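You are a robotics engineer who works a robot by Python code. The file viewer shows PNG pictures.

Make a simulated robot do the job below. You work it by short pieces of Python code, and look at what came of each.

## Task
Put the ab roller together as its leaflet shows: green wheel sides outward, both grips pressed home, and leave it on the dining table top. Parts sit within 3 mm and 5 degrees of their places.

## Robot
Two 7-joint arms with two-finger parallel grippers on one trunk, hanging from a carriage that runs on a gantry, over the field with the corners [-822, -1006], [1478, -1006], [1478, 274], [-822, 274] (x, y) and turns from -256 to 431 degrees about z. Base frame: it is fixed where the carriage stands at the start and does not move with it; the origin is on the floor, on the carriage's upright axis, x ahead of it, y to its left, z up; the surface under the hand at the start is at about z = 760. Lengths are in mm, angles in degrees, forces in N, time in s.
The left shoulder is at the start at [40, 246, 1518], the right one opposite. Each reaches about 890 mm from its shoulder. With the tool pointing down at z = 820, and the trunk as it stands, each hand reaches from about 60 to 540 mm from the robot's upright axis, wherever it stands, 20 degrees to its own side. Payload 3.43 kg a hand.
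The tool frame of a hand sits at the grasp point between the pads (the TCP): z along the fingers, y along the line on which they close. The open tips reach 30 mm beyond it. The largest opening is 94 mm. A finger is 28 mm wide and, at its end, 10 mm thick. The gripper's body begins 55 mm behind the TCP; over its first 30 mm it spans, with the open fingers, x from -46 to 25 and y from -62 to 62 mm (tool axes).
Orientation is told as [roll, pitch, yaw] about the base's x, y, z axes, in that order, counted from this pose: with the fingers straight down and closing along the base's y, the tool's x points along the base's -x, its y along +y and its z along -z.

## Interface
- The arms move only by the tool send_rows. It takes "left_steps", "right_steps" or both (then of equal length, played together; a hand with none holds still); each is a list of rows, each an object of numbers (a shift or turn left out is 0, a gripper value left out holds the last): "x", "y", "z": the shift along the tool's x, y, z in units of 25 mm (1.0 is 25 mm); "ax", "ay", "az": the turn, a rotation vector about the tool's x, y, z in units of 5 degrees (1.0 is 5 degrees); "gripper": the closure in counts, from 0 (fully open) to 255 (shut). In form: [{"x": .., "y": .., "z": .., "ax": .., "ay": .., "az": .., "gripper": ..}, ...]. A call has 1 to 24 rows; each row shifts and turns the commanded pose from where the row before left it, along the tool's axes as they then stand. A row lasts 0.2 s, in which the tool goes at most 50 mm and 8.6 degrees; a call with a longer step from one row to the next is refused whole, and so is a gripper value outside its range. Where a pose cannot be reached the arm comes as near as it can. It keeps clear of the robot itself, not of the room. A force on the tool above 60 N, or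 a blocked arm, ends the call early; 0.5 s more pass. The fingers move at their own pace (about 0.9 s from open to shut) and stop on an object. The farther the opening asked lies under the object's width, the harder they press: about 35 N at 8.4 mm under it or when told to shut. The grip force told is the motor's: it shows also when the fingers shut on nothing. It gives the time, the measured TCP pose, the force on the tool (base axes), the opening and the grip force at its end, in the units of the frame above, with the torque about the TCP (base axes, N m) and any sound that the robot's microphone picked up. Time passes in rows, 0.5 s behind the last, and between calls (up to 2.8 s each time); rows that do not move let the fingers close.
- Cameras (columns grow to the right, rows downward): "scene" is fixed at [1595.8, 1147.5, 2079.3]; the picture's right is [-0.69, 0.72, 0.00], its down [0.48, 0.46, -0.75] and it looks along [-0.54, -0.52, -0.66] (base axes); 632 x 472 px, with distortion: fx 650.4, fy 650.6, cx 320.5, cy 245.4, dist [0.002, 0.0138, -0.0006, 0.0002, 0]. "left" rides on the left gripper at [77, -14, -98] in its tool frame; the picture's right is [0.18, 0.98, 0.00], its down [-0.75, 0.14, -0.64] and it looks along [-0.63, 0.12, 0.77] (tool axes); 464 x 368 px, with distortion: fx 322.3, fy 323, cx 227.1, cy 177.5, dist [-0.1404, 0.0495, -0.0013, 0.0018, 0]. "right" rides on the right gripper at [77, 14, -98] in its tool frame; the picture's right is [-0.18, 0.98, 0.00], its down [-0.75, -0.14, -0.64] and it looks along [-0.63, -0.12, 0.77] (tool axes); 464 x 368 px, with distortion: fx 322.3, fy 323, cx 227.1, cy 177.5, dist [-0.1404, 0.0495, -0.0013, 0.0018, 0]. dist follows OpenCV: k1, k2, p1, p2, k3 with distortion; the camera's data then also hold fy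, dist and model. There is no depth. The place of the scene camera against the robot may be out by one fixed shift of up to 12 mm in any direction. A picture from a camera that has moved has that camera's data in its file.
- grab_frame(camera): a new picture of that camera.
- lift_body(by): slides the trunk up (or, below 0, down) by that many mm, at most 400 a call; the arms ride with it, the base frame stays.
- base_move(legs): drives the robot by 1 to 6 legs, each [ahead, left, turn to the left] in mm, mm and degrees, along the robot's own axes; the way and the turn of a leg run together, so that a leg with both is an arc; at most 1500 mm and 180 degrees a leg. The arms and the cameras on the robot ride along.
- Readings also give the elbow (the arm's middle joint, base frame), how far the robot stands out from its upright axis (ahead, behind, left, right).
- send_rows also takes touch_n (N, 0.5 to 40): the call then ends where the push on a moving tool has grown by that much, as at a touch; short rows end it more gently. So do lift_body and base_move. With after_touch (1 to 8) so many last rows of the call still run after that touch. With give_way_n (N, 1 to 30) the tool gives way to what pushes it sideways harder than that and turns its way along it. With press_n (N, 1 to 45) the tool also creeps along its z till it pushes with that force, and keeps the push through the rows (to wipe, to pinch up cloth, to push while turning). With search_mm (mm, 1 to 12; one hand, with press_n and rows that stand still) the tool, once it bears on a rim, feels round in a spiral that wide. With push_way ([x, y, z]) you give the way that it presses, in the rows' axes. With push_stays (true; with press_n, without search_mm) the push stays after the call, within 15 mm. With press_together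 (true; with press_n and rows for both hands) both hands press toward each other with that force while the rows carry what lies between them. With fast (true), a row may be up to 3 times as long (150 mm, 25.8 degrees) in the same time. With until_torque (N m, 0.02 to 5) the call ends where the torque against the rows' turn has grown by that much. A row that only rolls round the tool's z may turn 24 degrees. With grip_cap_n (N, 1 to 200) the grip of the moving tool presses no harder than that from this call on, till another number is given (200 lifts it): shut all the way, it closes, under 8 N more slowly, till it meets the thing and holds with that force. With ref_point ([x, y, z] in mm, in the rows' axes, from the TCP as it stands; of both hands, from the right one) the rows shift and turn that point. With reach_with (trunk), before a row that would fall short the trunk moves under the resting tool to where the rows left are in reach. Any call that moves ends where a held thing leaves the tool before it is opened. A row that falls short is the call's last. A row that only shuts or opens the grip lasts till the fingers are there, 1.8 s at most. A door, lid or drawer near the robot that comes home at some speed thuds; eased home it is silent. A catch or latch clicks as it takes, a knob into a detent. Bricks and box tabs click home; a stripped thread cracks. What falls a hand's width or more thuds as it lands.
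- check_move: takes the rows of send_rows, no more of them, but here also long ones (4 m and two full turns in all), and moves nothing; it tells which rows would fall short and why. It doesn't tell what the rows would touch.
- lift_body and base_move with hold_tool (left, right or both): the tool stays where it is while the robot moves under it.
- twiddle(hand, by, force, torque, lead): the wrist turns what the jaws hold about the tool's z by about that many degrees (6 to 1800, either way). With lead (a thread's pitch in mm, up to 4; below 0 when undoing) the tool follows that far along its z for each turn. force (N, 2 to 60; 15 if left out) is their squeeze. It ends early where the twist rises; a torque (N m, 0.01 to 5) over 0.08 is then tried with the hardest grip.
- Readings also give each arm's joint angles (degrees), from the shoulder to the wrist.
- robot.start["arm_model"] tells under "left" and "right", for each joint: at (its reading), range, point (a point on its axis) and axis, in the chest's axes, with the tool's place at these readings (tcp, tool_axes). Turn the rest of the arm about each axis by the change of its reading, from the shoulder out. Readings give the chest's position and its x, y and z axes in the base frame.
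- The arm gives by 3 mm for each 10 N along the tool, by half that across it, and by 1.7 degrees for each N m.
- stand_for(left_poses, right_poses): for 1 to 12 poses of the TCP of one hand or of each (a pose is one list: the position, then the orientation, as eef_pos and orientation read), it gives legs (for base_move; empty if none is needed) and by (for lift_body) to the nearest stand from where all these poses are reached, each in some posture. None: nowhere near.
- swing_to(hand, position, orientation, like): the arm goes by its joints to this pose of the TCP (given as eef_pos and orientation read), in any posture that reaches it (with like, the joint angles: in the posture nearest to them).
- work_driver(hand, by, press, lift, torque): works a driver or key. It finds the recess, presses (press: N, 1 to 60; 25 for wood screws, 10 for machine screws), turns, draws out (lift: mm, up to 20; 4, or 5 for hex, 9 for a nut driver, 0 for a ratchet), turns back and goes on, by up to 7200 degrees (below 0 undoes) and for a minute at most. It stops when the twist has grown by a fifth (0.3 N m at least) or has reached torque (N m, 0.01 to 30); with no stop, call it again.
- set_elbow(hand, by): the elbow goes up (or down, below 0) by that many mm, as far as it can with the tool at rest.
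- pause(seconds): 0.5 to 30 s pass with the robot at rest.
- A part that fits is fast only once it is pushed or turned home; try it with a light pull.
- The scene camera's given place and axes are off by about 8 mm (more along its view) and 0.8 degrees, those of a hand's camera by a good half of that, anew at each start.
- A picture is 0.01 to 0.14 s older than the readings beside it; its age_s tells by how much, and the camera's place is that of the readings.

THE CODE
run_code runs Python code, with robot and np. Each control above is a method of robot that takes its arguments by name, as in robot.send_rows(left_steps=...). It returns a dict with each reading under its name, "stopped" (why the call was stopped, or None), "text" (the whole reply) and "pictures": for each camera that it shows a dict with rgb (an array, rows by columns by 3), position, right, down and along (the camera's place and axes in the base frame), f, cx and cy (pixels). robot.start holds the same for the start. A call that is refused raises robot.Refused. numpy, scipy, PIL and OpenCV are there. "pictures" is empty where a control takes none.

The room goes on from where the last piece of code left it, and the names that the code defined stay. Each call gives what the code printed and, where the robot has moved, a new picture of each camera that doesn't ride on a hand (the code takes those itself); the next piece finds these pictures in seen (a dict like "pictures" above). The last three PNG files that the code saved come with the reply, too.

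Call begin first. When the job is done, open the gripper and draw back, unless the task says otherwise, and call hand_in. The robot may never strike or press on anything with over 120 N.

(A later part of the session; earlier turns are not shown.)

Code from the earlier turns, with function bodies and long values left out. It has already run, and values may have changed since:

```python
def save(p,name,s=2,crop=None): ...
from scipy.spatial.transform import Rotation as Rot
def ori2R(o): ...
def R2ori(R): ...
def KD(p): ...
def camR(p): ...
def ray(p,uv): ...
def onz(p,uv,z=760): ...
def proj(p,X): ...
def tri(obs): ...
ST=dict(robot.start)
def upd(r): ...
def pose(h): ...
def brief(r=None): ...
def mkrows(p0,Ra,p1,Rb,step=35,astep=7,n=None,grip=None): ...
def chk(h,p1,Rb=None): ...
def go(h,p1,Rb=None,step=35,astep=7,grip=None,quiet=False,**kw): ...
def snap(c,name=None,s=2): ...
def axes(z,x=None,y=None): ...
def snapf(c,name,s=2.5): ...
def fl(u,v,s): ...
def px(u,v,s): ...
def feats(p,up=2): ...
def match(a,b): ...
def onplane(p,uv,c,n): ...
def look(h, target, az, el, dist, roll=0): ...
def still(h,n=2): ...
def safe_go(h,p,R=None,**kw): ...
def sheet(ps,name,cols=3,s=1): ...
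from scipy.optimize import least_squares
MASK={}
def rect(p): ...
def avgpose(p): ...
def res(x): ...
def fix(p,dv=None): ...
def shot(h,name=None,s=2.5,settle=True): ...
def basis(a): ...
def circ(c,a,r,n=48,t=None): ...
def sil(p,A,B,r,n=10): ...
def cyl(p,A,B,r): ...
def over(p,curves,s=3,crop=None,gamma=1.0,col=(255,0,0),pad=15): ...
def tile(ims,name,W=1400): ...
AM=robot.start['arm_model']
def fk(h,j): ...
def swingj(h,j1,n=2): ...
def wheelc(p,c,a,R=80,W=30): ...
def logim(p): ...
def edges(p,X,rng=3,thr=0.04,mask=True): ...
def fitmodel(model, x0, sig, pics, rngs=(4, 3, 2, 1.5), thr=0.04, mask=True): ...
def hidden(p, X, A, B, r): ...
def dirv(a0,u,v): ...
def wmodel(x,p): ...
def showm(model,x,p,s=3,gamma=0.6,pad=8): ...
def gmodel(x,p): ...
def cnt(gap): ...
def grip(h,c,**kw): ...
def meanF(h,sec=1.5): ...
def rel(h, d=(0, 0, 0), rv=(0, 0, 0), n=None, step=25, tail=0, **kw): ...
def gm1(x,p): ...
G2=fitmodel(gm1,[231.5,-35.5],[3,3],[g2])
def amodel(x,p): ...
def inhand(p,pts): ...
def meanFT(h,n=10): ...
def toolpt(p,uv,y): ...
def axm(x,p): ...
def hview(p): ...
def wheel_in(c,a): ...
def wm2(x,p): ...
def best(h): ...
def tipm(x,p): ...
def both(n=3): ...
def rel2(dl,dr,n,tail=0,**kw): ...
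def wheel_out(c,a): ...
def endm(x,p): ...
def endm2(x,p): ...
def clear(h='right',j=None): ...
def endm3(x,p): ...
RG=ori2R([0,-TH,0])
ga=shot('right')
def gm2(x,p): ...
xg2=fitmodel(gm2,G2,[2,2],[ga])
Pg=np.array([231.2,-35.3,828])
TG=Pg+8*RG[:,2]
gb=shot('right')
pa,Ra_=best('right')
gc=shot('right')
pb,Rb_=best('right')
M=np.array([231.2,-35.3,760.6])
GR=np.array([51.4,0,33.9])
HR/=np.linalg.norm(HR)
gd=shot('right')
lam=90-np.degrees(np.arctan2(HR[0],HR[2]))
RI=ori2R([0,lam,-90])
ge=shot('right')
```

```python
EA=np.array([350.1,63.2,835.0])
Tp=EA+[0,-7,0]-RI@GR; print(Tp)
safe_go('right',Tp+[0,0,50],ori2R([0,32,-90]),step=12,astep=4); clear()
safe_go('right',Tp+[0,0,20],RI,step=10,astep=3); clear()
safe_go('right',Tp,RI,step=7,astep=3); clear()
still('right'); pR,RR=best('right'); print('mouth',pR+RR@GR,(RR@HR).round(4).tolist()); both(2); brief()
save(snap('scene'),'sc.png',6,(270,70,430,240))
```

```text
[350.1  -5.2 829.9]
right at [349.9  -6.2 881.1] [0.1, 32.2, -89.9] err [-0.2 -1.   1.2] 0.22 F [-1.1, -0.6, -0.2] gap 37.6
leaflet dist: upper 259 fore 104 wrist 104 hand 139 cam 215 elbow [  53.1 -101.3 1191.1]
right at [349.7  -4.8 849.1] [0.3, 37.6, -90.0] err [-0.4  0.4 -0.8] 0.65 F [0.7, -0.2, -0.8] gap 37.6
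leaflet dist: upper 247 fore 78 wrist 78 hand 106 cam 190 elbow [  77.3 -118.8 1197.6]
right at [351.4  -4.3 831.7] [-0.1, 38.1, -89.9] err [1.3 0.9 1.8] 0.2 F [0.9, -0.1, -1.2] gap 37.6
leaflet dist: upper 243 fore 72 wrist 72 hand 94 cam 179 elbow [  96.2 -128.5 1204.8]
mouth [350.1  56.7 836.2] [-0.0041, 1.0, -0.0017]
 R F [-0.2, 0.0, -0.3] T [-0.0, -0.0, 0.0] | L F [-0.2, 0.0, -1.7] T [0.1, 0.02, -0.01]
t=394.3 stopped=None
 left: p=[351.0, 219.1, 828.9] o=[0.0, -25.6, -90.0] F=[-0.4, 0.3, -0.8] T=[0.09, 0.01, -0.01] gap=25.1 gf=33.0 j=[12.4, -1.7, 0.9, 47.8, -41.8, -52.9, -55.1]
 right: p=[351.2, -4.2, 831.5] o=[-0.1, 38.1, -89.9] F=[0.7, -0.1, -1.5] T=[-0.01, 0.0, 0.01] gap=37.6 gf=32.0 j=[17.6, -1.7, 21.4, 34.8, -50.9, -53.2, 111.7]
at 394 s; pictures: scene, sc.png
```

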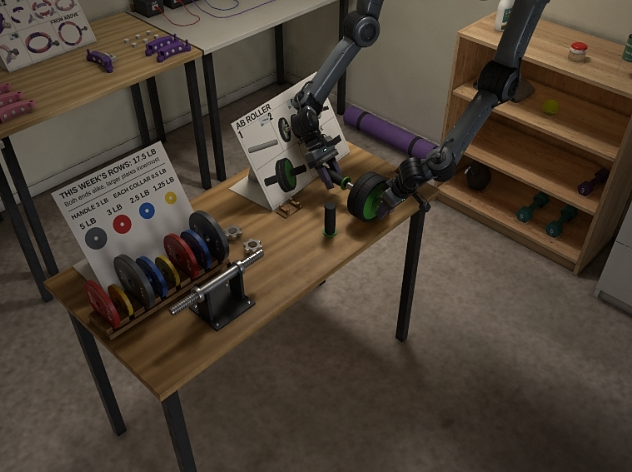

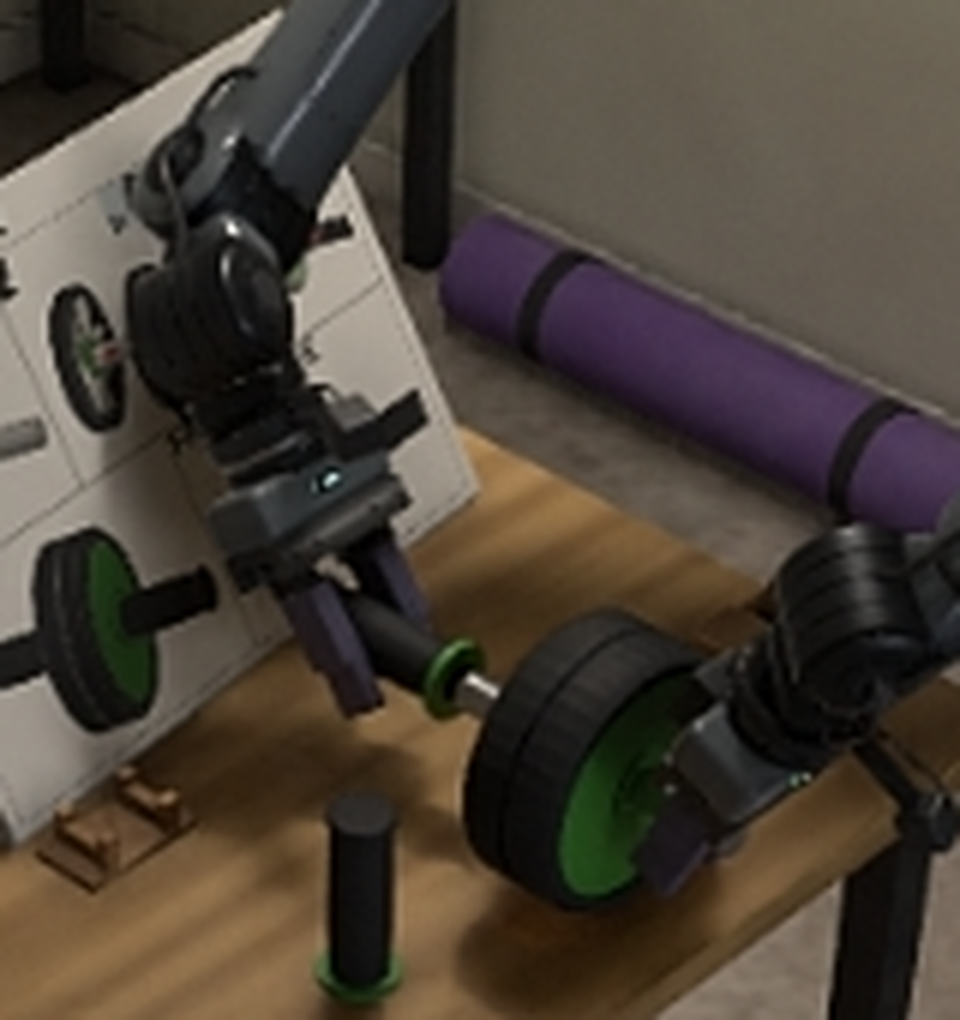

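```python
rel('right',[0,2,-1.1],rv=[0.1,0,-0.2],n=2)
r=rel('right',[0,14,0],n=14,touch_n=3); A=both(3)
pR,RR=best('right'); print('mouth',pR+RR@GR); print(r['text'][-300:] if 'sound' in r['text'] else '')
```

```text
right at [351.4, -3.4, 829.4] [-0.1, 38.6, -90.2] F [-0.3, 0.1, -1.0] T [0.02, 0.01, -0.01] gap 37.6 stop: None
right at [350.3, 6.0, 829.3] [-0.1, 38.6, -90.2] F [-0.2, 0.1, -0.9] T [-0.02, -0.02, 0.02] gap 37.6 stop: stopped in row 12 (right hand): the force on the tool changed by as much as was asked; the commanded pose now lies on the row's line, as far along as the tool got
 R F [-0.2, 0.1, -0.4] T [-0.01, 0.0, 0.02] | L F [0.0, -0.4, -1.1] T [0.06, -0.0, 0.04]
mouth [350.3  66.7 835. ]
at 400 s; pictures: scene
```

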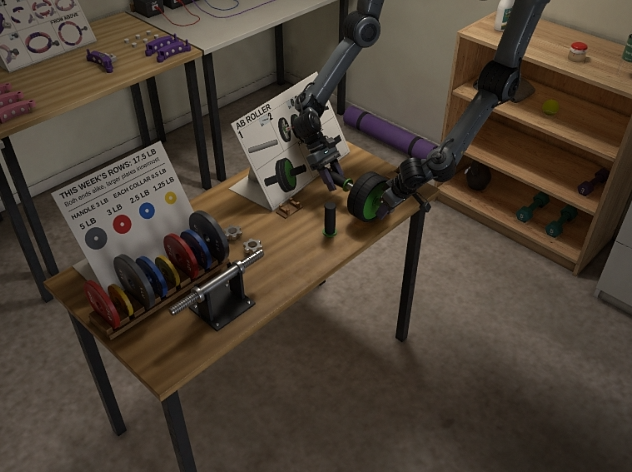

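```python
for k in range(6):
    r=rel('right',[0,1.2,0],n=2); A=both(1); print('   L',ST['left_eef_pos'])
    if abs(A[1])>10: break
```

```text
right at [351.9, 5.1, 829.4] [-0.1, 38.6, -90.0] F [-1.0, -0.5, -1.4] T [-0.06, 0.0, 0.08] gap 37.6 stop: None
 R F [-0.7, -0.6, -0.3] T [-0.05, -0.01, 0.09] | L F [0.2, 0.6, -0.9] T [-0.01, -0.01, 0.09]
   L [350.9, 219.6, 828.6]
right at [350.6, 7.8, 829.9] [-0.1, 38.7, -90.1] F [-0.7, 0.1, -1.3] T [0.0, -0.02, 0.05] gap 37.6 stop: None
 R F [-0.7, -0.3, -0.5] T [0.0, 0.01, 0.04] | L F [0.6, 0.3, -1.0] T [0.01, 0.01, 0.06]
   L [350.8, 219.4, 828.4]
right at [351.0, 9.7, 829.5] [-0.1, 38.7, -90.2] F [0.1, -0.9, -0.9] T [-0.03, -0.03, -0.02] gap 37.6 stop: None
 R F [-0.3, -0.0, -0.7] T [0.02, 0.03, 0.02] | L F [0.0, 0.0, -1.0] T [0.07, 0.03, 0.01]
   L [350.7, 219.4, 828.4]
right at [351.9, 10.2, 828.5] [-0.1, 38.7, -90.1] F [-0.6, -0.3, -0.9] T [-0.03, 0.01, 0.03] gap 37.6 stop: None
 R F [-1.0, -0.6, -0.6] T [0.0, -0.01, 0.06] | L F [0.6, 0.4, -0.9] T [0.04, 0.01, 0.1]
   L [350.9, 219.6, 828.4]
right at [351.2, 12.0, 828.1] [-0.1, 38.7, -90.2] F [0.1, -0.2, -0.3] T [-0.01, 0.04, 0.04] gap 37.6 stop: None
 R F [-0.8, 0.3, -0.6] T [-0.01, 0.0, 0.0] | L F [0.2, -0.3, -1.4] T [0.06, 0.03, 0.05]
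   L [350.8, 219.3, 828.4]
right at [350.5, 12.4, 828.8] [-0.1, 38.7, -90.2] F [-0.4, 0.0, 0.0] T [0.0, -0.02, 0.02] gap 37.6 stop: None
 R F [-0.1, -0.1, -0.8] T [0.0, -0.02, -0.01] | L F [0.2, -0.0, -1.0] T [0.05, 0.03, 0.02]
   L [350.9, 219.5, 828.5]
at 408 s; pictures: scene
```

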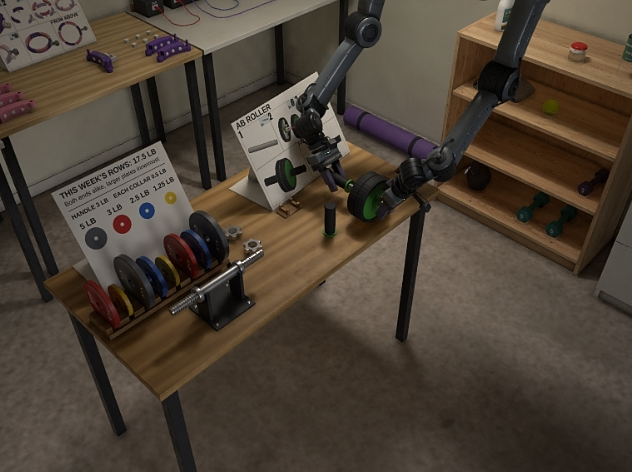

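```python
def sounds(r):
    s=[l for l in r['text'].split('\n') if 'sound' in l.lower() or 'click' in l.lower() or 'hear' in l.lower() or 'thud' in l.lower()]
    if s: print('SOUND',s)
rel('right',[-0.4,0,0],n=1)
for k in range(6):
    r=rel('right',[0,8,0],n=6,touch_n=5); sounds(r); A=both(1)
    pR,RR=best('right'); print('   mouth',pR+RR@GR,'L',ST['left_eef_pos'])
    if r['stopped']: break
    d=np.clip((A[:3]-[0,0,-0.6])*0.5,-0.8,0.8); d[1]=0
    if np.linalg.norm(d)>0.4: rel('right',d,n=1)
```

```text
right at [350.6, 12.9, 829.3] [-0.1, 38.7, -90.2] F [-0.4, -0.8, -0.4] T [0.01, 0.01, 0.04] gap 37.6 stop: None
right at [351.4, 21.4, 827.8] [-0.1, 38.7, -90.2] F [0.1, 0.6, 0.4] T [0.03, -0.01, 0.02] gap 37.6 stop: None
 R F [-0.1, -0.3, -0.1] T [0.02, -0.01, -0.02] | L F [-0.1, 0.5, -1.0] T [0.12, 0.03, 0.03]
   mouth [351.5  82.6 834.1] L [350.8, 219.5, 828.4]
right at [352.3, 28.1, 828.5] [-0.1, 38.7, -90.2] F [0.3, -0.1, 0.1] T [0.06, -0.04, 0.0] gap 37.6 stop: None
 R F [0.5, -0.2, -0.2] T [0.03, 0.0, 0.04] | L F [-0.4, 0.3, -1.0] T [0.1, 0.03, -0.01]
   mouth [352.   89.5 834.5] L [350.8, 219.5, 828.5]
right at [350.5, 35.3, 828.4] [-0.1, 38.7, -90.2] F [-0.5, 0.2, -0.7] T [-0.01, -0.01, -0.02] gap 37.6 stop: None
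 R F [0.1, -0.2, -0.6] T [-0.01, 0.0, -0.01] | L F [-0.1, 0.2, -1.2] T [0.07, 0.0, -0.03]
   mouth [350.8  96.9 834.3] L [350.8, 219.3, 828.4]
right at [350.5, 42.9, 829.6] [-0.1, 38.7, -90.2] F [-0.5, -0.4, -0.4] T [0.07, -0.01, 0.05] gap 37.6 stop: None
 R F [-0.6, -0.7, 0.2] T [0.02, 0.0, 0.02] | L F [0.6, 1.1, -0.8] T [0.09, -0.04, 0.05]
   mouth [350.5 104.  835.4] L [350.8, 219.6, 828.5]
right at [350.4, 43.0, 829.6] [-0.1, 38.7, -90.2] F [-0.3, 0.1, 0.2] T [-0.03, -0.01, 0.02] gap 37.6 stop: None
right at [350.6, 50.3, 830.0] [-0.1, 38.7, -90.2] F [0.0, -0.1, -0.9] T [-0.05, 0.01, -0.01] gap 37.6 stop: None
 R F [0.3, 0.0, -0.8] T [0.02, 0.01, 0.02] | L F [0.1, 0.3, -1.0] T [0.06, 0.01, 0.0]
   mouth [351.1 112.  835.8] L [350.8, 219.4, 828.5]
right at [351.3, 58.7, 827.9] [-0.1, 38.7, -90.2] F [0.6, 0.0, 0.1] T [-0.01, 0.01, 0.0] gap 37.6 stop: None
 R F [0.5, -0.0, -0.4] T [0.03, 0.0, -0.02] | L F [-0.2, 0.5, -0.9] T [0.08, -0.03, -0.03]
   mouth [350.8 119.9 834.4] L [350.7, 219.4, 828.4]
at 421 s; pictures: scene
```

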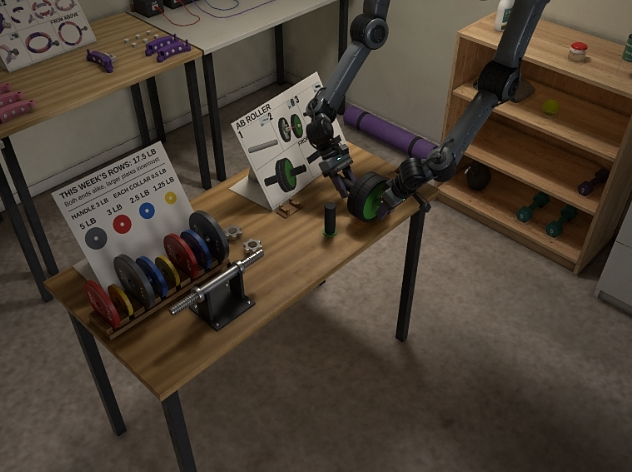

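```python
for k in range(10):
    r=rel('right',[0,1.0,0],n=2); sounds(r); A=both(1); print('   L',ST['left_eef_pos'],ST['left_orientation'])
    if abs(A[1])>12: break
save(snap('scene'),'sc.png',6,(290,120,430,240)); l5=shot('left','l.png',1.5,settle=False)
```

```text
right at [350.1, 59.4, 829.5] [-0.1, 38.7, -90.2] F [-0.1, 0.1, -0.7] T [-0.03, -0.01, 0.01] gap 37.6 stop: None
 R F [0.2, -0.2, -0.9] T [0.01, -0.05, -0.03] | L F [-0.3, 0.6, -1.0] T [0.01, -0.02, -0.05]
   L [350.7, 219.4, 828.5] [0.0, -25.4, -89.9]
right at [350.0, 59.3, 829.5] [-0.1, 38.7, -90.2] F [-0.3, -1.0, -0.8] T [-0.01, -0.01, 0.04] gap 37.6 stop: None
 R F [0.0, -0.4, -1.1] T [0.02, 0.0, -0.02] | L F [-0.3, 0.2, -0.9] T [0.02, -0.02, -0.05]
   L [350.7, 219.4, 828.5] [0.0, -25.4, -89.9]
right at [349.8, 61.1, 828.4] [-0.1, 38.7, -90.2] F [1.1, 0.2, -0.8] T [0.0, 0.03, 0.0] gap 37.6 stop: None
 R F [0.3, -0.4, -0.7] T [-0.03, -0.01, 0.0] | L F [-0.3, 0.2, -0.8] T [0.06, -0.01, -0.05]
   L [350.7, 219.4, 828.4] [0.0, -25.4, -89.9]
right at [350.6, 60.8, 830.0] [-0.1, 38.7, -90.2] F [0.2, -1.9, -0.2] T [0.01, 0.02, 0.01] gap 37.6 stop: None
 R F [0.5, -1.3, -0.1] T [0.02, 0.03, -0.01] | L F [-0.3, 0.0, -1.3] T [0.09, -0.01, -0.03]
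   L [350.7, 219.3, 828.4] [0.0, -25.4, -89.9]
right at [350.2, 62.3, 828.4] [-0.2, 38.7, -90.2] F [0.7, -3.1, 0.2] T [0.0, -0.01, 0.02] gap 37.6 stop: None
 R F [-0.6, -3.2, 0.0] T [0.02, 0.0, 0.03] | L F [-0.0, 2.3, -1.0] T [0.05, 0.01, 0.0]
   L [351.0, 219.7, 828.8] [-0.1, -25.4, -89.8]
right at [350.2, 62.3, 828.4] [-0.1, 38.7, -90.2] F [1.4, -2.6, 0.6] T [0.01, -0.04, 0.01] gap 37.6 stop: None
 R F [0.2, -3.6, -0.0] T [0.05, 0.0, 0.0] | L F [0.2, 2.8, -0.9] T [0.07, -0.01, 0.02]
   L [351.0, 219.7, 828.8] [-0.1, -25.4, -89.8]
right at [349.9, 64.5, 828.7] [-0.1, 38.7, -90.1] F [0.0, -4.6, -0.4] T [0.07, 0.01, 0.1] gap 37.6 stop: None
SOUND ['heard: snap']
 R F [0.5, -4.9, 0.1] T [0.06, 0.02, 0.06] | L F [0.1, 4.2, -1.0] T [0.05, 0.01, -0.07]
   L [350.8, 221.0, 827.9] [-0.2, -25.4, -89.8]
right at [349.8, 64.6, 828.6] [-0.1, 38.7, -90.1] F [0.2, -5.3, 0.4] T [0.1, -0.01, 0.08] gap 37.6 stop: None
 R F [0.1, -6.2, -0.0] T [0.05, -0.01, 0.08] | L F [0.1, 4.8, -1.1] T [0.04, 0.0, -0.11]
   L [350.8, 221.2, 827.9] [-0.2, -25.4, -89.8]
right at [349.7, 64.9, 828.7] [-0.1, 38.7, -90.2] F [1.1, -6.2, -1.1] T [0.02, 0.01, 0.06] gap 37.6 stop: None
 R F [0.9, -6.7, -0.5] T [0.02, -0.01, 0.04] | L F [-0.8, 6.1, -1.1] T [-0.01, 0.01, -0.16]
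   L [350.7, 223.5, 828.1] [-0.2, -25.4, -89.8]
right at [349.8, 64.4, 829.7] [-0.1, 38.5, -90.1] F [0.4, -7.8, -0.5] T [0.1, 0.0, 0.06] gap 37.6 stop: None
 R F [0.4, -7.7, -0.3] T [0.09, -0.02, 0.1] | L F [-0.1, 7.0, -0.9] T [-0.02, 0.0, -0.12]
   L [350.8, 224.0, 828.2] [-0.2, -25.4, -89.8]
at 433 s; pictures: scene, sc.png, l.png
```

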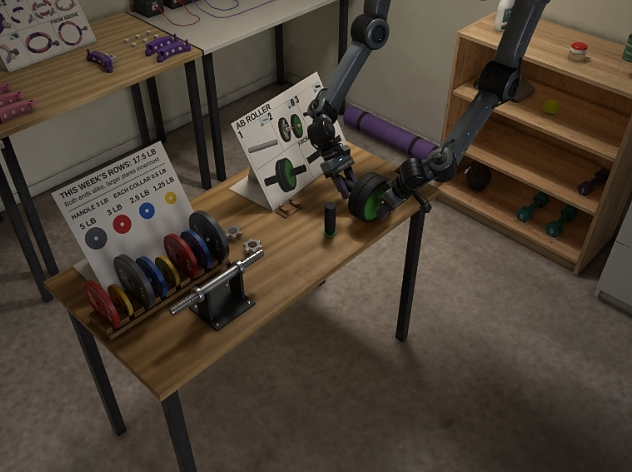

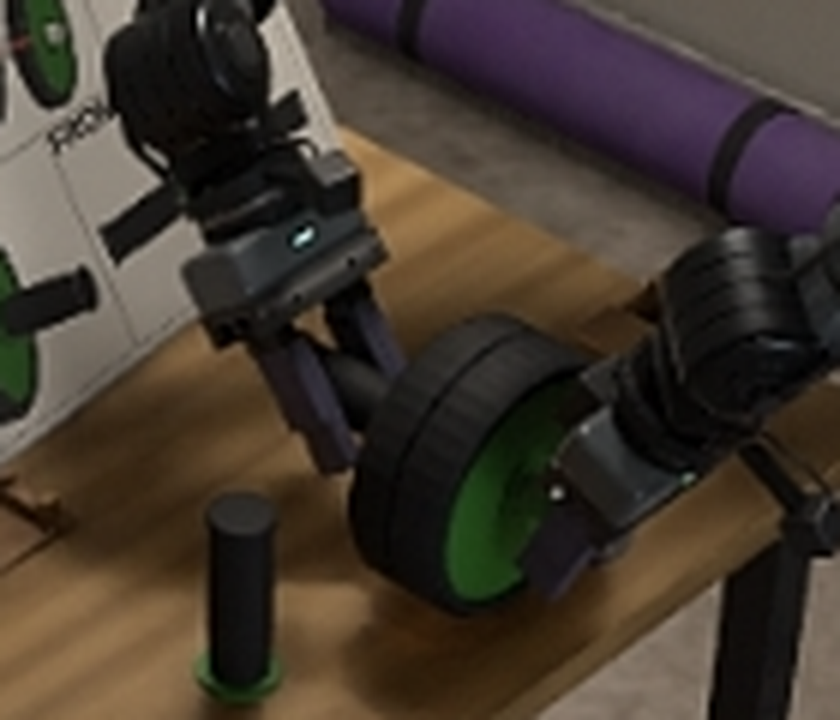

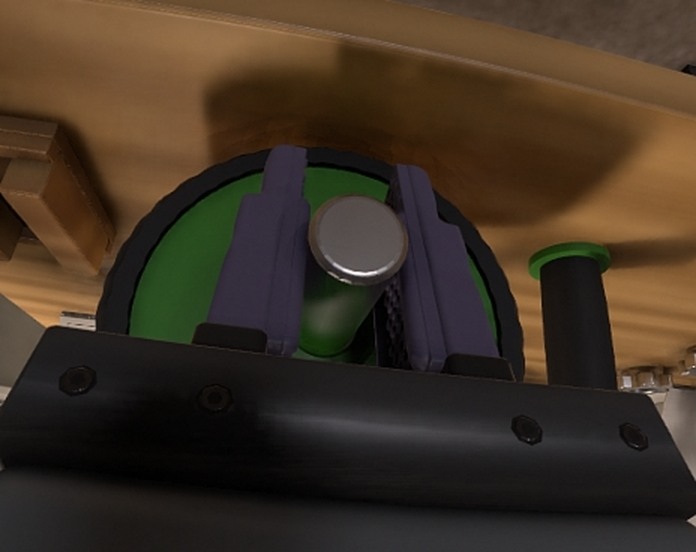

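```python
def sep():
    pR,RR=best('right'); pL,RL=best('left'); return round(float((pL-pR)[1]),1)
print('sep',sep())
for k in range(4):
    r=rel('right',[0,2.0,0],n=3); sounds(r); A=both(1); print('   sep',sep())
    if abs(A[1])>15: break
for k in range(12):
    r=rel('right',[0,-2.5,0],n=2); sounds(r); A=both(1); print('   sep',sep())
    if A[1]>5: break
```

```text
sep 159.5
right at [350.9, 66.3, 829.7] [-0.3, 38.5, -90.1] F [-0.2, -8.8, -0.2] T [0.08, 0.03, 0.14] gap 37.6 stop: None
 R F [-0.4, -9.3, 0.1] T [0.07, -0.02, 0.1] | L F [0.1, 8.2, -1.0] T [0.02, -0.03, -0.1]
   sep 157.1
right at [351.7, 65.9, 829.5] [-0.2, 38.6, -90.0] F [-0.3, -11.1, 0.5] T [0.14, -0.03, 0.14] gap 37.6 stop: None
 R F [-0.5, -10.9, 0.1] T [0.07, -0.03, 0.13] | L F [0.1, 10.2, -1.0] T [-0.04, 0.01, -0.12]
   sep 158.1
right at [350.3, 67.4, 829.5] [-0.2, 38.6, -90.1] F [-0.4, -14.8, 0.3] T [0.11, -0.01, 0.16] gap 37.6 stop: None
 R F [0.1, -14.1, -0.3] T [0.12, -0.03, 0.12] | L F [-0.3, 13.5, -0.9] T [-0.11, 0.03, -0.19]
   sep 157.5
right at [351.0, 68.4, 828.3] [-0.3, 38.6, -90.1] F [0.0, -14.7, 0.5] T [0.15, 0.04, 0.14] gap 37.6 stop: None
 R F [-0.5, -16.0, 0.4] T [0.13, -0.02, 0.15] | L F [0.2, 14.5, -0.7] T [-0.07, 0.01, -0.15]
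   sep 158.2
right at [351.5, 68.5, 829.9] [-0.2, 38.6, -90.1] F [0.0, -12.1, 0.1] T [0.08, 0.02, 0.1] gap 37.6 stop: None
 R F [0.2, -12.5, -0.3] T [0.1, 0.0, 0.14] | L F [-0.3, 13.0, -0.5] T [-0.06, -0.03, -0.13]
   sep 157.4
right at [349.7, 67.2, 829.5] [-0.2, 38.6, -90.1] F [0.1, -10.7, -0.4] T [0.04, -0.03, 0.05] gap 37.6 stop: None
 R F [0.7, -10.5, -0.4] T [0.06, -0.02, 0.04] | L F [-0.5, 10.2, -0.7] T [-0.03, 0.0, -0.13]
   sep 156.7
right at [351.1, 65.9, 828.9] [-0.2, 38.6, -90.1] F [-0.2, -7.7, 0.0] T [0.04, -0.03, 0.05] gap 37.6 stop: None
 R F [0.2, -6.8, 0.1] T [-0.01, -0.04, 0.06] | L F [0.0, 7.6, -0.8] T [0.04, 0.03, -0.07]
   sep 157.6
right at [350.2, 65.0, 828.9] [-0.2, 38.6, -90.1] F [-0.5, -5.0, -1.3] T [0.0, -0.03, 0.02] gap 37.6 stop: None
 R F [0.3, -4.8, -0.0] T [0.02, -0.04, 0.03] | L F [0.2, 5.7, -0.6] T [0.05, 0.04, -0.07]
   sep 158.2
right at [350.4, 61.8, 828.2] [-0.2, 38.6, -90.0] F [0.2, -1.2, -0.1] T [-0.05, 0.0, 0.01] gap 37.6 stop: None
 R F [-0.4, -1.3, 0.3] T [-0.01, 0.0, 0.04] | L F [0.7, 1.2, -0.9] T [0.07, 0.04, 0.02]
   sep 157.7
right at [351.6, 62.2, 828.8] [-0.1, 38.6, -90.0] F [0.8, 0.4, 0.8] T [-0.08, 0.02, -0.02] gap 37.6 stop: None
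 R F [-0.2, 1.8, 0.4] T [-0.03, -0.01, 0.06] | L F [0.5, -0.8, -0.5] T [0.09, 0.02, 0.0]
   sep 157.2
right at [350.0, 60.6, 829.0] [0.0, 38.6, -90.0] F [-0.2, 4.6, 1.1] T [-0.08, -0.03, -0.02] gap 37.6 stop: None
 R F [-0.1, 5.1, 0.3] T [-0.05, -0.05, 0.05] | L F [0.8, -4.7, -0.6] T [0.15, 0.06, 0.02]
   sep 157.6
at 448 s; pictures: scene
```

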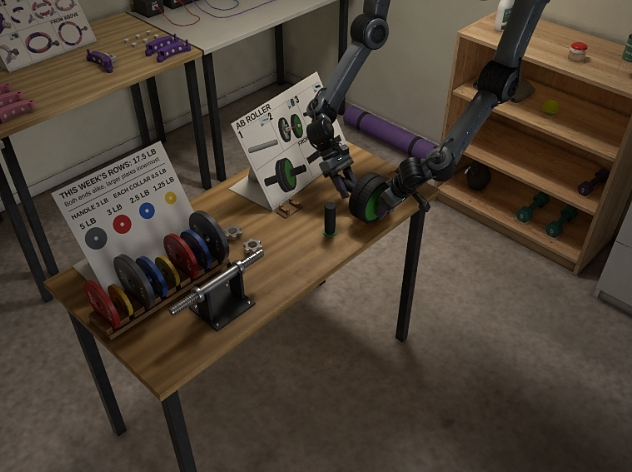

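```python
rel('right',[0,4.5,0],n=3); both(1)
grip('left',cnt(50)); both(1)
p,R=pose('left'); rel('left',-R[:,2]*70,step=10)
safe_go('left',[380,290,1010],ori2R([0,-20,-60]),step=20)
rel('right',[-32,0,0],n=12,touch_n=5); both(2); clear(); brief()
```

```text
right at [350.8, 63.0, 829.8] [-0.1, 38.5, -90.0] F [0.5, 1.4, 0.2] T [0.01, -0.04, 0.03] gap 37.6 stop: None
 R F [-0.1, -0.2, 0.4] T [-0.01, 0.01, 0.03] | L F [0.6, -0.6, -0.8] T [0.05, 0.05, -0.01]
left gap 50.3 gf 0.0 F [0.1, -0.3, -0.5] None
 R F [0.1, -0.7, 0.2] T [-0.01, -0.01, -0.01] | L F [-0.2, -0.1, 0.2] T [-0.01, 0.02, -0.03]
left at [350.3, 250.3, 892.9] [0.0, -25.5, -89.8] F [0.4, 0.1, -0.3] T [0.01, 0.01, 0.02] gap 50.3 stop: None
left at [ 381.1  291.8 1009.8] [-0.1, -20.2, -60.2] err [ 1.1  1.8 -0.2] 0.32 F [-1.4, -0.3, 0.3] gap 50.3
right at [317.5, 61.7, 829.9] [-0.1, 38.6, -90.1] F [-0.7, 0.3, 0.4] T [0.03, 0.01, 0.01] gap 37.6 stop: None
 R F [-0.4, 0.1, 0.1] T [0.0, 0.0, 0.05] | L F [-0.1, -0.1, 0.0] T [0.01, -0.0, 0.02]
leaflet dist: upper 272 fore 129 wrist 129 hand 153 cam 239 elbow [  52.2  -85.6 1192.3]
t=460.5 stopped=None
 left: p=[381.0, 291.7, 1009.6] o=[-0.1, -20.2, -60.3] F=[-0.5, 0.1, -1.1] T=[-0.03, 0.0, 0.01] gap=50.3 gf=0.0 j=[25.0, 36.6, -43.1, 91.8, -65.0, -34.8, 47.5]
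 right: p=[318.0, 61.7, 829.9] o=[-0.1, 38.6, -90.1] F=[0.3, 1.6, -0.6] T=[0.0, 0.01, 0.02] gap=37.6 gf=31.9 j=[9.8, -8.6, 17.3, 45.6, -47.7, -53.6, 114.1]
at 461 s; pictures: scene
```

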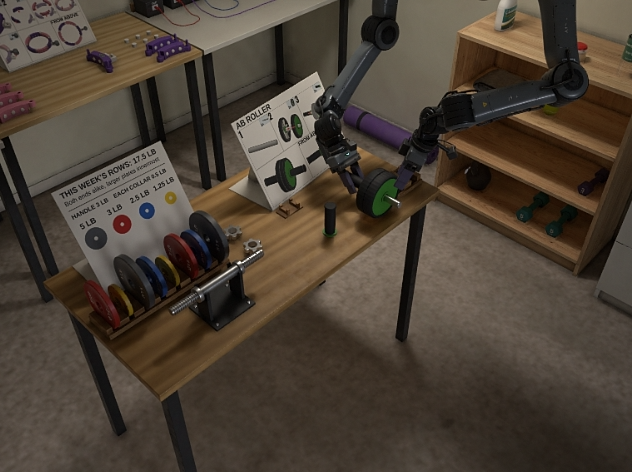

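```python
for yaw in(-70,-80,-90):
    RGl=ori2R([0,-52,yaw]); Tl=np.array([492.3,120,828])+8*RGl[:,2]
    LPp=[[*Tl,0,-52,yaw],[*(Tl-65*RGl[:,2]),0,-52,yaw],[318,312,830,0,38,90],[318,243,830,0,38,90]]
    r=robot.stand_for(left_poses=[[float(v) for v in q] for q in LPp],right_poses=[[318,62,830,0,38.5,-90]]); print(yaw,r['text'].replace('\n',' '))
    print(chk('left',Tl,RGl)[:250])
```

```text
-70 legs: [] by: -300.0
left hand would fall short: row 10, 11, 12 (row 10: the arm is stretched; short by 19.0 mm and 2.0 degrees; the last pose is in reach with the trunk moved by -150.0 mm; with reach_with the robot looks for a place from which the rows are in reach)
-80 legs: [] by: -400.0
left hand would fall short: row 10, 11, 12 (row 10: the arm is stretched; short by 20.0 mm and 3.0 degrees; the last pose is in reach with the trunk moved by -200.0 mm; with reach_with the robot looks for a place from which the rows are in reach)
-90 legs: [] by: -400.0
left hand would fall short: row 9, 10, 11, 12 (row 9: the arm is stretched; short by 9.0 mm and 1.0 degrees; the last pose is in reach with the trunk moved by -250.0 mm; with reach_with the robot looks for a place from which the rows are in reach)
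at 461 s; pictures: scene
```

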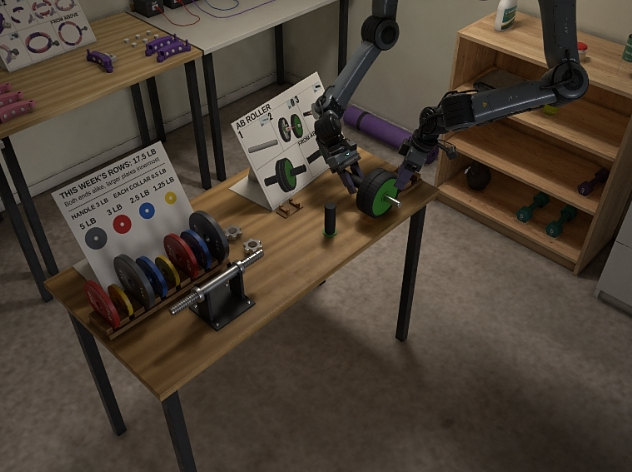

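```python
r=upd(robot.base_move(legs=[[100,15,0]],hold_tool='right')); print(r['stopped'],ST['robot x, y, heading']); both(1); clear()
r=upd(robot.lift_body(by=-70,hold_tool='right')); print(r['stopped'],ST['chest position']); both(1); clear(); brief()
for yaw in(-70,-80,-90):
    RGl=ori2R([0,-52,yaw]); Tl=np.array([492.3,120,828])+8*RGl[:,2]
    print(yaw,chk('left',Tl,RGl)[:250])
```

```text
None [26.8, 133.3, 0.1]
 R F [-0.3, 0.1, -0.2] T [0.03, -0.01, 0.03] | L F [0.3, 0.6, 0.2] T [-0.03, 0.0, 0.04]
leaflet dist: upper 287 fore 125 wrist 125 hand 154 cam 240 elbow [  54.5  -60.8 1183.4]
None [26.6, 133.8, 1497.1]
 R F [-0.4, 0.0, -0.3] T [0.03, -0.03, -0.03] | L F [0.3, -0.3, 0.4] T [-0.02, -0.02, -0.01]
leaflet dist: upper 285 fore 120 wrist 120 hand 153 cam 239 elbow [  46.1  -52.7 1162.9]
t=465.4 stopped=None
 left: p=[479.9, 306.4, 987.0] o=[-0.1, -20.2, -60.2] F=[0.0, -0.8, 0.1] T=[-0.02, -0.02, -0.01] gap=50.3 gf=0.0 j=[25.0, 36.6, -43.1, 91.7, -64.9, -34.8, 47.4]
 right: p=[318.9, 62.5, 830.8] o=[-0.1, 38.6, -90.0] F=[0.1, 0.5, -0.4] T=[0.03, -0.03, -0.03] gap=37.5 gf=31.9 j=[-8.6, -11.9, 19.4, 70.3, -60.7, -57.9, 122.7]
-70 every row is in reach
-80 every row is in reach
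-90 left hand would fall short: row 12 (row 12: the arm is stretched; short by 9.0 mm and 1.0 degrees; the last pose is in reach with the trunk moved by -100.0 mm; with reach_with the robot looks for a place from which the rows are in reach)
at 465 s; pictures: scene
```

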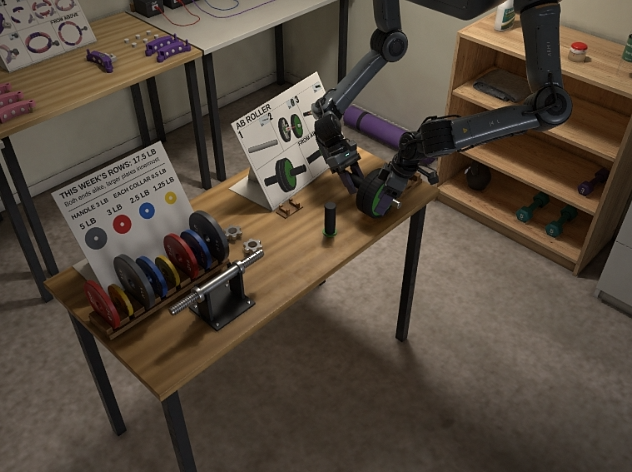

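```python
RGl=ori2R([0,-52,-76]); Pl=np.array([492.3,120,828]); Tl=Pl+8*RGl[:,2]
safe_go('left',Tl-RGl[:,2]*80+[0,0,35],ori2R([0,-45,-74]),step=15,astep=4,grip=cnt(60))
gl0=shot('left')
safe_go('left',Tl-RGl[:,2]*60,RGl,step=10,astep=3)
gl1=shot('left')
mL=np.full((368,464),255,np.uint8); mL[215:]=0; MASK['left']=mL
xg1=fitmodel(gm2,Pl[:2],[2,2],[gl0,gl1]); print(xg1)
tile([over(p,[X for X,_ in gm2(xg1,p)]+[circ([*xg1,865],[0,0,1],17.7)],1.6,None,0.7) for p in(gl0,gl1)],'o.png',1500); brief()
```

```text
left at [479.1 173.7 907. ] [0.0, -45.2, -73.9] err [ 0.5 -1.4 -0.3] 0.22 F [-0.9, 0.2, -0.3] gap 60.0
left at [481.9 158.6 860.3] [0.5, -51.9, -76.6] err [-0.5 -1.2  0.3] 0.38 F [0.4, 0.1, -0.5] gap 60.0
n 38 med 0.34
[492.1 121.2]
t=470.3 stopped=None
 left: p=[482.0, 158.9, 860.5] o=[0.4, -51.7, -76.5] F=[-0.7, -0.9, 0.6] T=[-0.01, -0.02, 0.02] gap=60.0 gf=0.0 j=[24.7, 15.8, -52.2, 49.4, -39.0, 7.0, 3.0]
 right: p=[318.9, 62.4, 830.7] o=[-0.1, 38.6, -90.0] F=[0.3, -0.7, 0.3] T=[0.01, 0.0, 0.01] gap=37.5 gf=31.7 j=[-8.6, -11.9, 19.4, 70.3, -60.7, -57.9, 122.7]
at 470 s; pictures: scene, o.png
```

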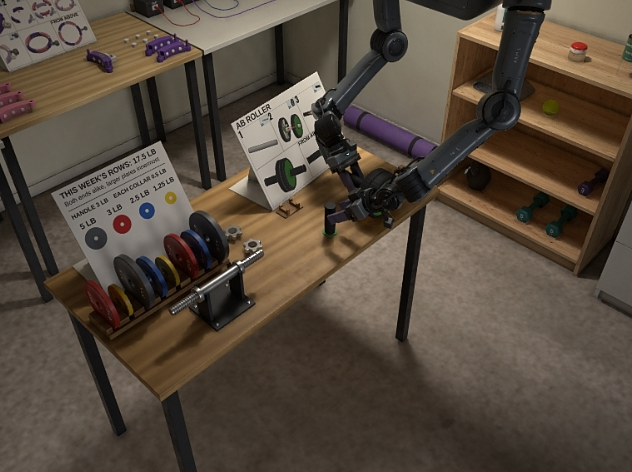

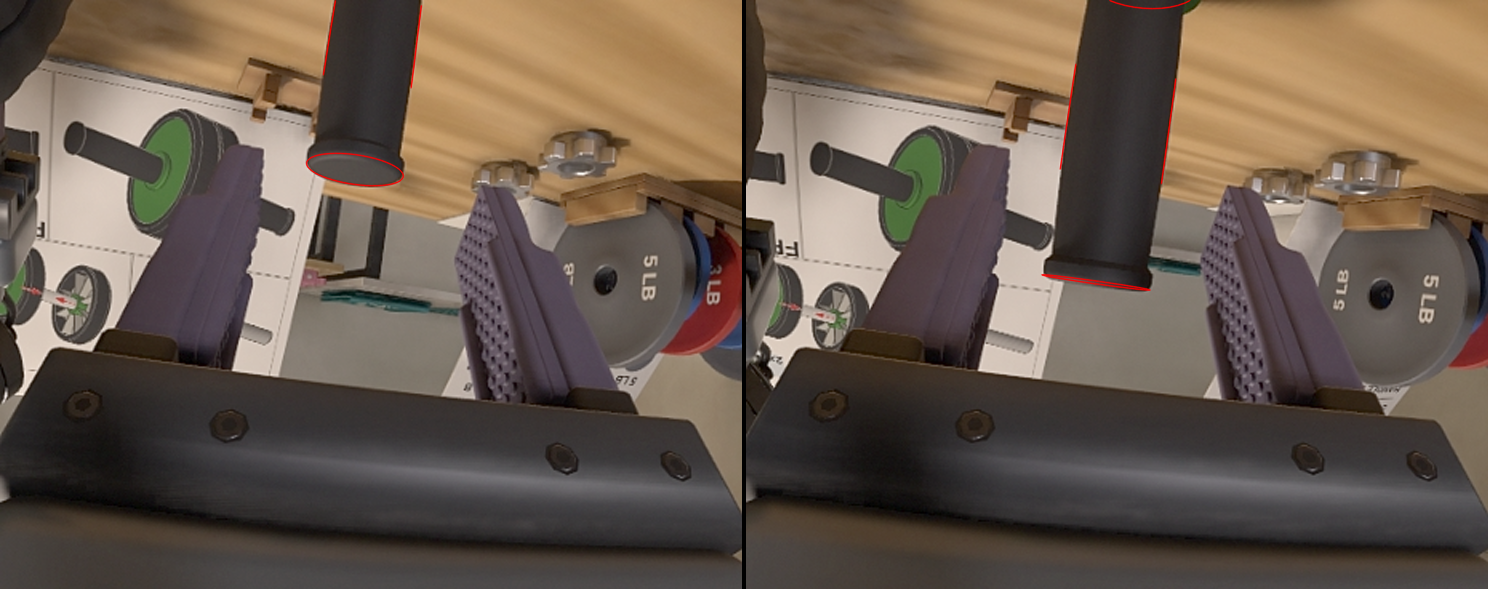

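```python
Pl=np.array([492.2,120.5,828]); Tl=Pl+8*RGl[:,2]
print(chk('left',Tl,RGl))
go('left',Tl-RGl[:,2]*25,RGl,step=8,touch_n=3)
go('left',Tl,RGl,step=5,touch_n=2)
gb=shot('left'); pa,Ra_=best('left'); print(fitmodel(gm2,Pl[:2],[2,2],[gb])); both(1)
grip('left',255,grip_cap_n=6); both(1)
grip('left',255,grip_cap_n=200); both(2)
gc=shot('left'); pb,Rb_=best('left')
M=np.array([492.2,120.5,760.6])
print(Ra_.T@(M-pa),Rb_.T@(M-pb),(Ra_.T@[0,0,-1]).round(4).tolist(),(Rb_.T@[0,0,-1]).round(4).tolist())
GL=0.5*(Ra_.T@(M-pa)+Rb_.T@(M-pb)); GL[1]=0; HL=(Ra_+Rb_).T@[0,0,-1]; HL[1]=0; HL/=np.linalg.norm(HL)
rel('left',[0,0,25],n=5); both(1); gd=shot('left')
tile([over(p,[X for X,_ in gm2(Pl[:2],p)],1,None,0.7) for p in(gb,gc)]+[over(gd,[],1,None,0.7)],'o.png',1500); brief()
```

```text
every row is in reach
left at [489.  134.6 838.2] [-0.3, -52.1, -76.0] err [ 0.   1.1 -0.3] 0.32 F [-0.3, 0.5, -0.3] gap 60.0
left at [493.6 114.6 823.6] [-0.5, -52.0, -75.4] err [-0.1  0.2  0.5] 0.37 F [-0.6, 0.3, 0.2] gap 60.0
n 23 med 0.3
[492.6 121. ]
 R F [0.1, 0.1, -0.5] T [0.04, -0.02, 0.01] | L F [-0.4, -0.0, 0.6] T [0.01, 0.0, 0.01]
left gap 38.5 gf 8.8 F [0.2, -0.4, 0.2] None
 R F [0.1, 0.3, -0.2] T [-0.02, -0.02, 0.0] | L F [-0.2, -0.1, -0.0] T [-0.02, -0.03, 0.05]
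left gap 37.8 gf 32.5 F [0.0, -0.1, -0.2] None
 R F [-0.2, -0.1, -0.2] T [0.01, -0.02, 0.02] | L F [-0.4, -0.0, 0.1] T [-0.0, -0.01, 0.01]
[53.1  0.  33.8] [53.   0.2 33.6] [0.7887, 0.0031, 0.6148] [0.7867, -0.0024, 0.6173]
left at [494.7, 115.8, 848.4] [-0.5, -52.1, -75.2] F [0.7, -0.7, -0.2] T [0.0, 0.0, 0.03] gap 37.8 stop: None
 R F [-0.2, -0.3, -0.0] T [0.03, -0.04, -0.02] | L F [0.1, 0.1, -1.0] T [0.0, 0.0, -0.01]
t=482.9 stopped=None
 left: p=[493.8, 114.5, 848.9] o=[-0.5, -52.1, -75.3] F=[0.3, -0.1, -0.1] T=[0.01, 0.02, -0.01] gap=37.8 gf=32.8 j=[29.1, 7.2, -55.2, 36.8, -36.5, 10.1, 2.2]
 right: p=[318.8, 62.4, 830.8] o=[-0.1, 38.6, -90.0] F=[-0.2, 0.9, 0.1] T=[0.0, -0.01, 0.02] gap=37.5 gf=31.9 j=[-8.6, -12.0, 19.5, 70.5, -61.0, -58.0, 122.9]
at 483 s; pictures: scene, o.png
```

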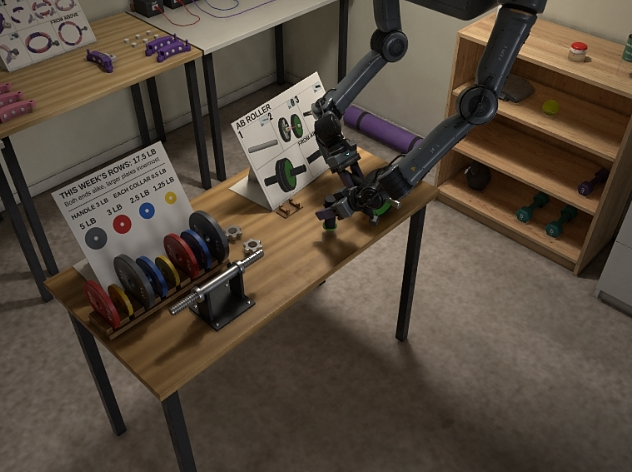

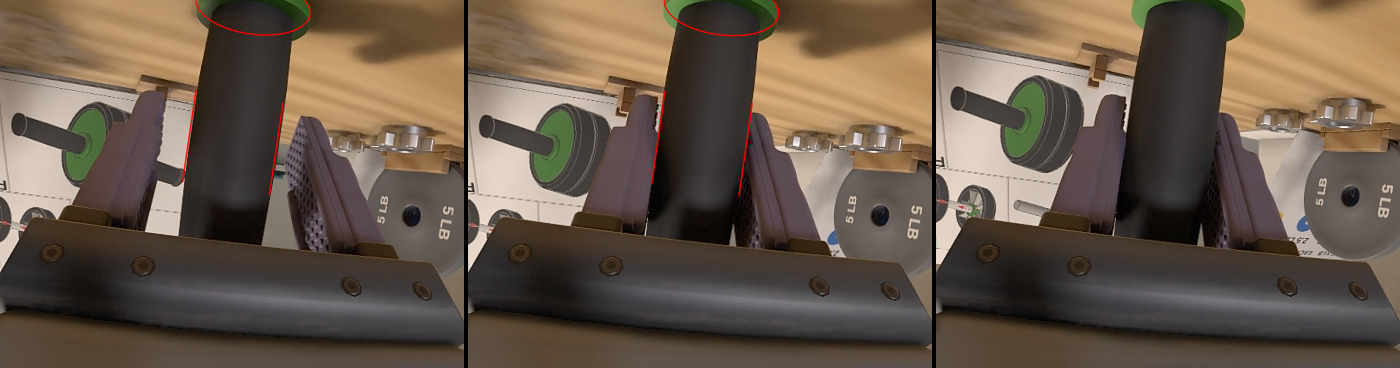

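```python
safe_go('left',[485,170,950],ori2R([0,-35,-65]),step=15,astep=4)
safe_go('left',[400,290,955],ori2R([0,-5,-30]),step=18,astep=5)
BV=[]
for p,o in [([335,305,935],[0,0,-20]),([320,310,925],[0,0,15]),([345,290,935],[0,0,60])]:
    if safe_go('left',p,ori2R(o),step=15,astep=6): BV.append(shot('left'))
pR,RR=best('right'); m=pR+RR@GR; EB=m+RR@HR*121; print(m,EB)
tile([over(p,cyl(p,EB-[0,55,0],EB,11),1.5,None,0.7) for p in BV],'o.png',1500); brief()
```

```text
left at [485.  169.9 948.6] [0.5, -34.8, -65.1] err [ 0.  -0.1 -1.4] 0.49 F [0.4, -0.8, 0.4] gap 37.8
left at [400.6 288.9 954.9] [0.0, -5.0, -30.3] err [ 0.6 -1.1 -0.1] 0.3 F [0.3, 0.1, 0.6] gap 37.8
left at [335.  305.7 935.5] [-0.2, -0.2, -20.1] err [0.  0.7 0.5] 0.3 F [-0.4, -0.5, -1.6] gap 37.8
left at [318.5 310.8 926. ] [-0.1, 0.3, 15.0] err [-1.5  0.8  1. ] 0.32 F [-0.4, -0.7, -0.2] gap 37.8
NOT REACHABLE left hand would fall short: row 10, 12 (row 10: joint 5, 7 at its end (1 is at the shoulder); short by 4.0 mm and 4.0 degrees; another posture of the arm reaches the last pose; with reach_with the robot looks for a place from which the rows are in reach)
[319.  123.7 836.3] [318.9 244.7 837.2]
t=491.5 stopped=None
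 left: p=[318.5, 310.9, 926.0] o=[-0.1, 0.3, 15.0] F=[-0.9, -0.2, -0.4] T=[0.01, 0.0, 0.02] gap=37.8 gf=32.8 j=[19.6, 37.4, -58.6, 100.9, -74.5, -52.4, 144.9]
 right: p=[318.9, 62.4, 830.8] o=[-0.1, 38.6, -90.0] F=[0.9, -0.3, -0.2] T=[0.03, 0.0, 0.0] gap=37.5 gf=31.9 j=[-8.6, -11.9, 19.4, 70.2, -60.7, -57.8, 122.7]
at 492 s; pictures: scene, o.png
```

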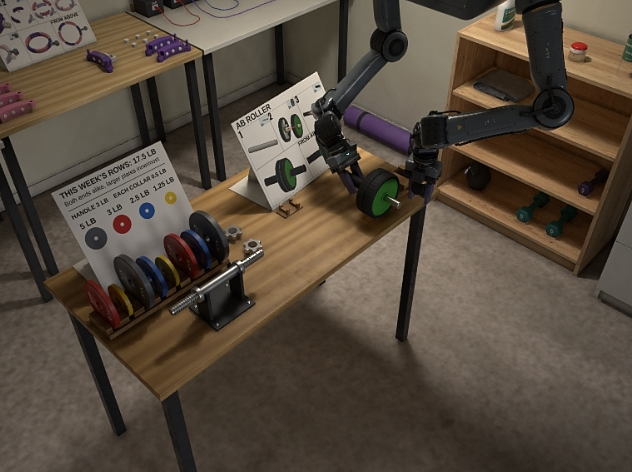

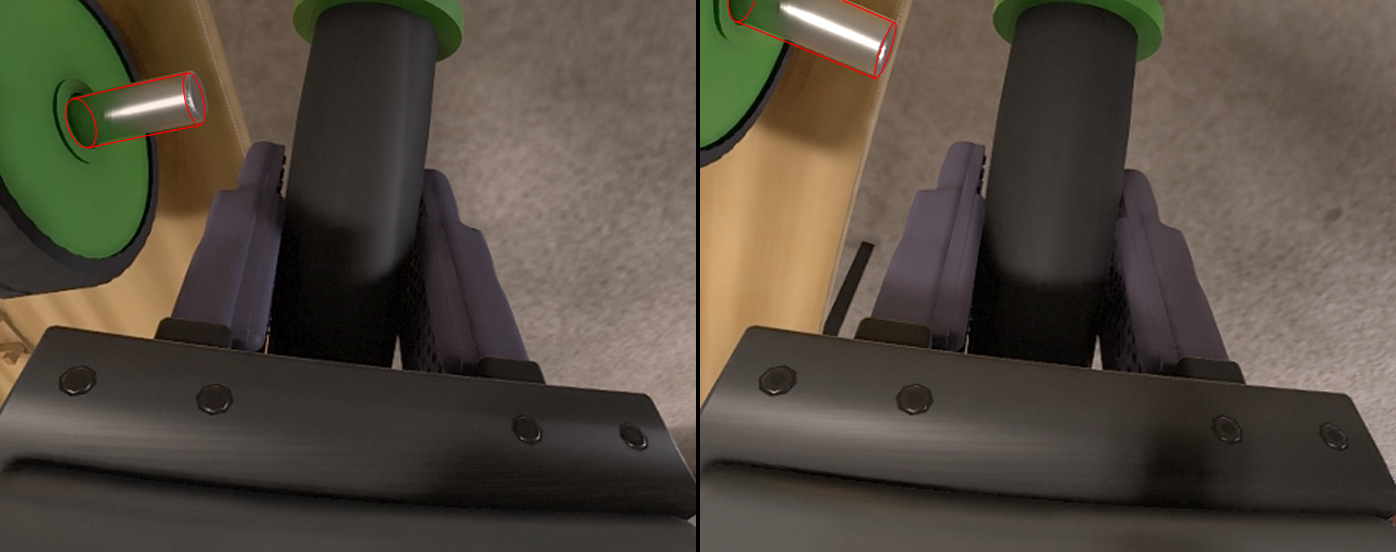

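```python
def endm4(x,p):
    T=x[:3];a=np.array([0,-1.,0])
    return [(circ(T+a*1.0,a,11.0,40),None)]+[(X,None) for X in sil(p,T+a*6,T+a*45,11,14)]+[(circ(T+a*x[3],a,62.3,80),None)]
xb=fitmodel(endm4,[*EB,58],[1.5,1.5,1.5,4],BV,rngs=(3,2,1.5)); print(xb)
lamL=90-np.degrees(np.arctan2(HL[0],HL[2])); RIL=ori2R([0,lamL,90]); print(lamL,RIL@HL)
TpL=EB+[0,8,0]-RIL@GL; print(TpL)
print(chk('left',TpL+[0,10,50],RIL))
print(chk('left',TpL,RIL))
def ik(h,p,R,j0):
    A=np.array(ST['chest axes']).T; C=np.array(ST['chest position']); rg=np.array(AM[h]['range'])
    def f(j):
        q,Rq,_=fk(h,j); return np.r_[A@q+C-p,np.degrees(Rot.from_matrix((A@Rq).T@R).as_rotvec())*3,(j-j0)*0.01]
    s=least_squares(f,np.clip(j0,rg[:,0]+1,rg[:,1]-1),bounds=(rg[:,0],rg[:,1])); return s.x,np.linalg.norm(s.fun[:6])
jt,e=ik('left',TpL+[0,20,70],RIL,np.array([-5,0,10,70,-60,-58,123.])); print(jt,e)
j0=np.array(ST['left_joint angles'])
for t in np.linspace(0,1,6):
    j=j0+(jt-j0)*t; p,R,Pj=fk('left',j); print(j,p+ST['chest position'],R2ori(R))
```

```text
n 156 med 0.35
[318.6 245.7 835.4  58. ]
38.02967775853663 [-0. -1. -0.]
[318.9 315.2 831.1]
every row is in reach
every row is in reach
[-10.   14.4   8.6  83.6 -84.  -36.3 159.8] 0.00406048638357438
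[ 19.6  37.4 -58.6 100.9 -74.5 -52.4 144.9] [320.7 311.3 925.7] [ 0.1  0.3 15. ]
[ 13.7  32.8 -45.2  97.4 -76.4 -49.2 147.9] [339.8 290.7 930.2] [-5.6  5.5 27.3]
[  7.8  28.2 -31.7  94.  -78.3 -46.  150.9] [351.7 284.3 931.1] [-9.1 13.  40.2]
[  1.8  23.6 -18.3  90.5 -80.2 -42.8 153.9] [354.1 291.1 926.7] [-9.9 21.7 54.2]
[ -4.1  19.   -4.9  87.  -82.1 -39.5 156.9] [344.1 308.9 916.4] [-7.1 30.6 70.4]
[-10.   14.4   8.6  83.6 -84.  -36.3 159.8] [319.2 334.9 901.1] [-0.  38.  89.9]
at 492 s; pictures: scene
```

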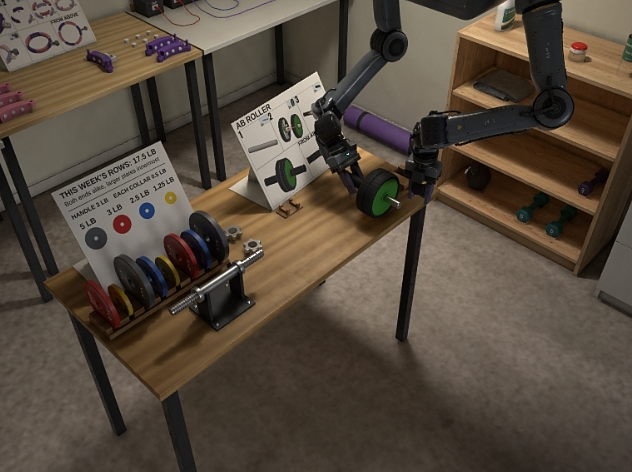

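```python
EB=np.array([318.7,245.4,835.6]); TpL=EB+[0,7,0]-RIL@GL
safe_go('left',TpL+[0,12,50],RIL,step=12,astep=5); print(ST['left_joint angles'])
safe_go('left',TpL,RIL,step=8)
still('left'); pL,RL=best('left'); print('mouth',pL+RL@GL,(RL@HL).round(4).tolist()); both(2); brief()
save(snap('scene'),'sc.png',6,(310,120,470,260))
```

```text
left at [320.9 327.1 879.7] [-0.3, 38.0, 89.8] err [2.2 0.2 0.2] 0.24 F [-0.6, -0.6, -0.7] gap 37.7
[-4.5, 34.9, -24.0, 84.1, -60.6, -14.1, 170.6]
left at [319.1 314.3 828.7] [0.2, 37.8, 90.5] err [ 0.4 -0.6 -0.8] 0.47 F [0.5, 0.0, -0.4] gap 37.7
mouth [319.  251.6 834.9] [0.0074, -1.0, -0.0051]
 R F [-0.2, -0.3, 0.1] T [0.02, 0.0, 0.01] | L F [-0.0, -0.1, -0.6] T [0.0, -0.02, 0.0]
t=498.9 stopped=None
 left: p=[318.8, 314.5, 828.6] o=[0.2, 37.6, 90.6] F=[0.1, -0.5, -1.5] T=[0.01, -0.02, -0.02] gap=37.7 gf=32.9 j=[-1.5, 29.9, -27.6, 72.3, -56.1, -13.2, 163.1]
 right: p=[318.9, 62.4, 830.8] o=[-0.1, 38.6, -90.0] F=[-0.5, 0.3, -0.1] T=[0.05, 0.0, 0.0] gap=37.5 gf=32.1 j=[-8.6, -12.0, 19.5, 70.4, -60.9, -58.0, 122.8]
at 499 s; pictures: scene, sc.png
```

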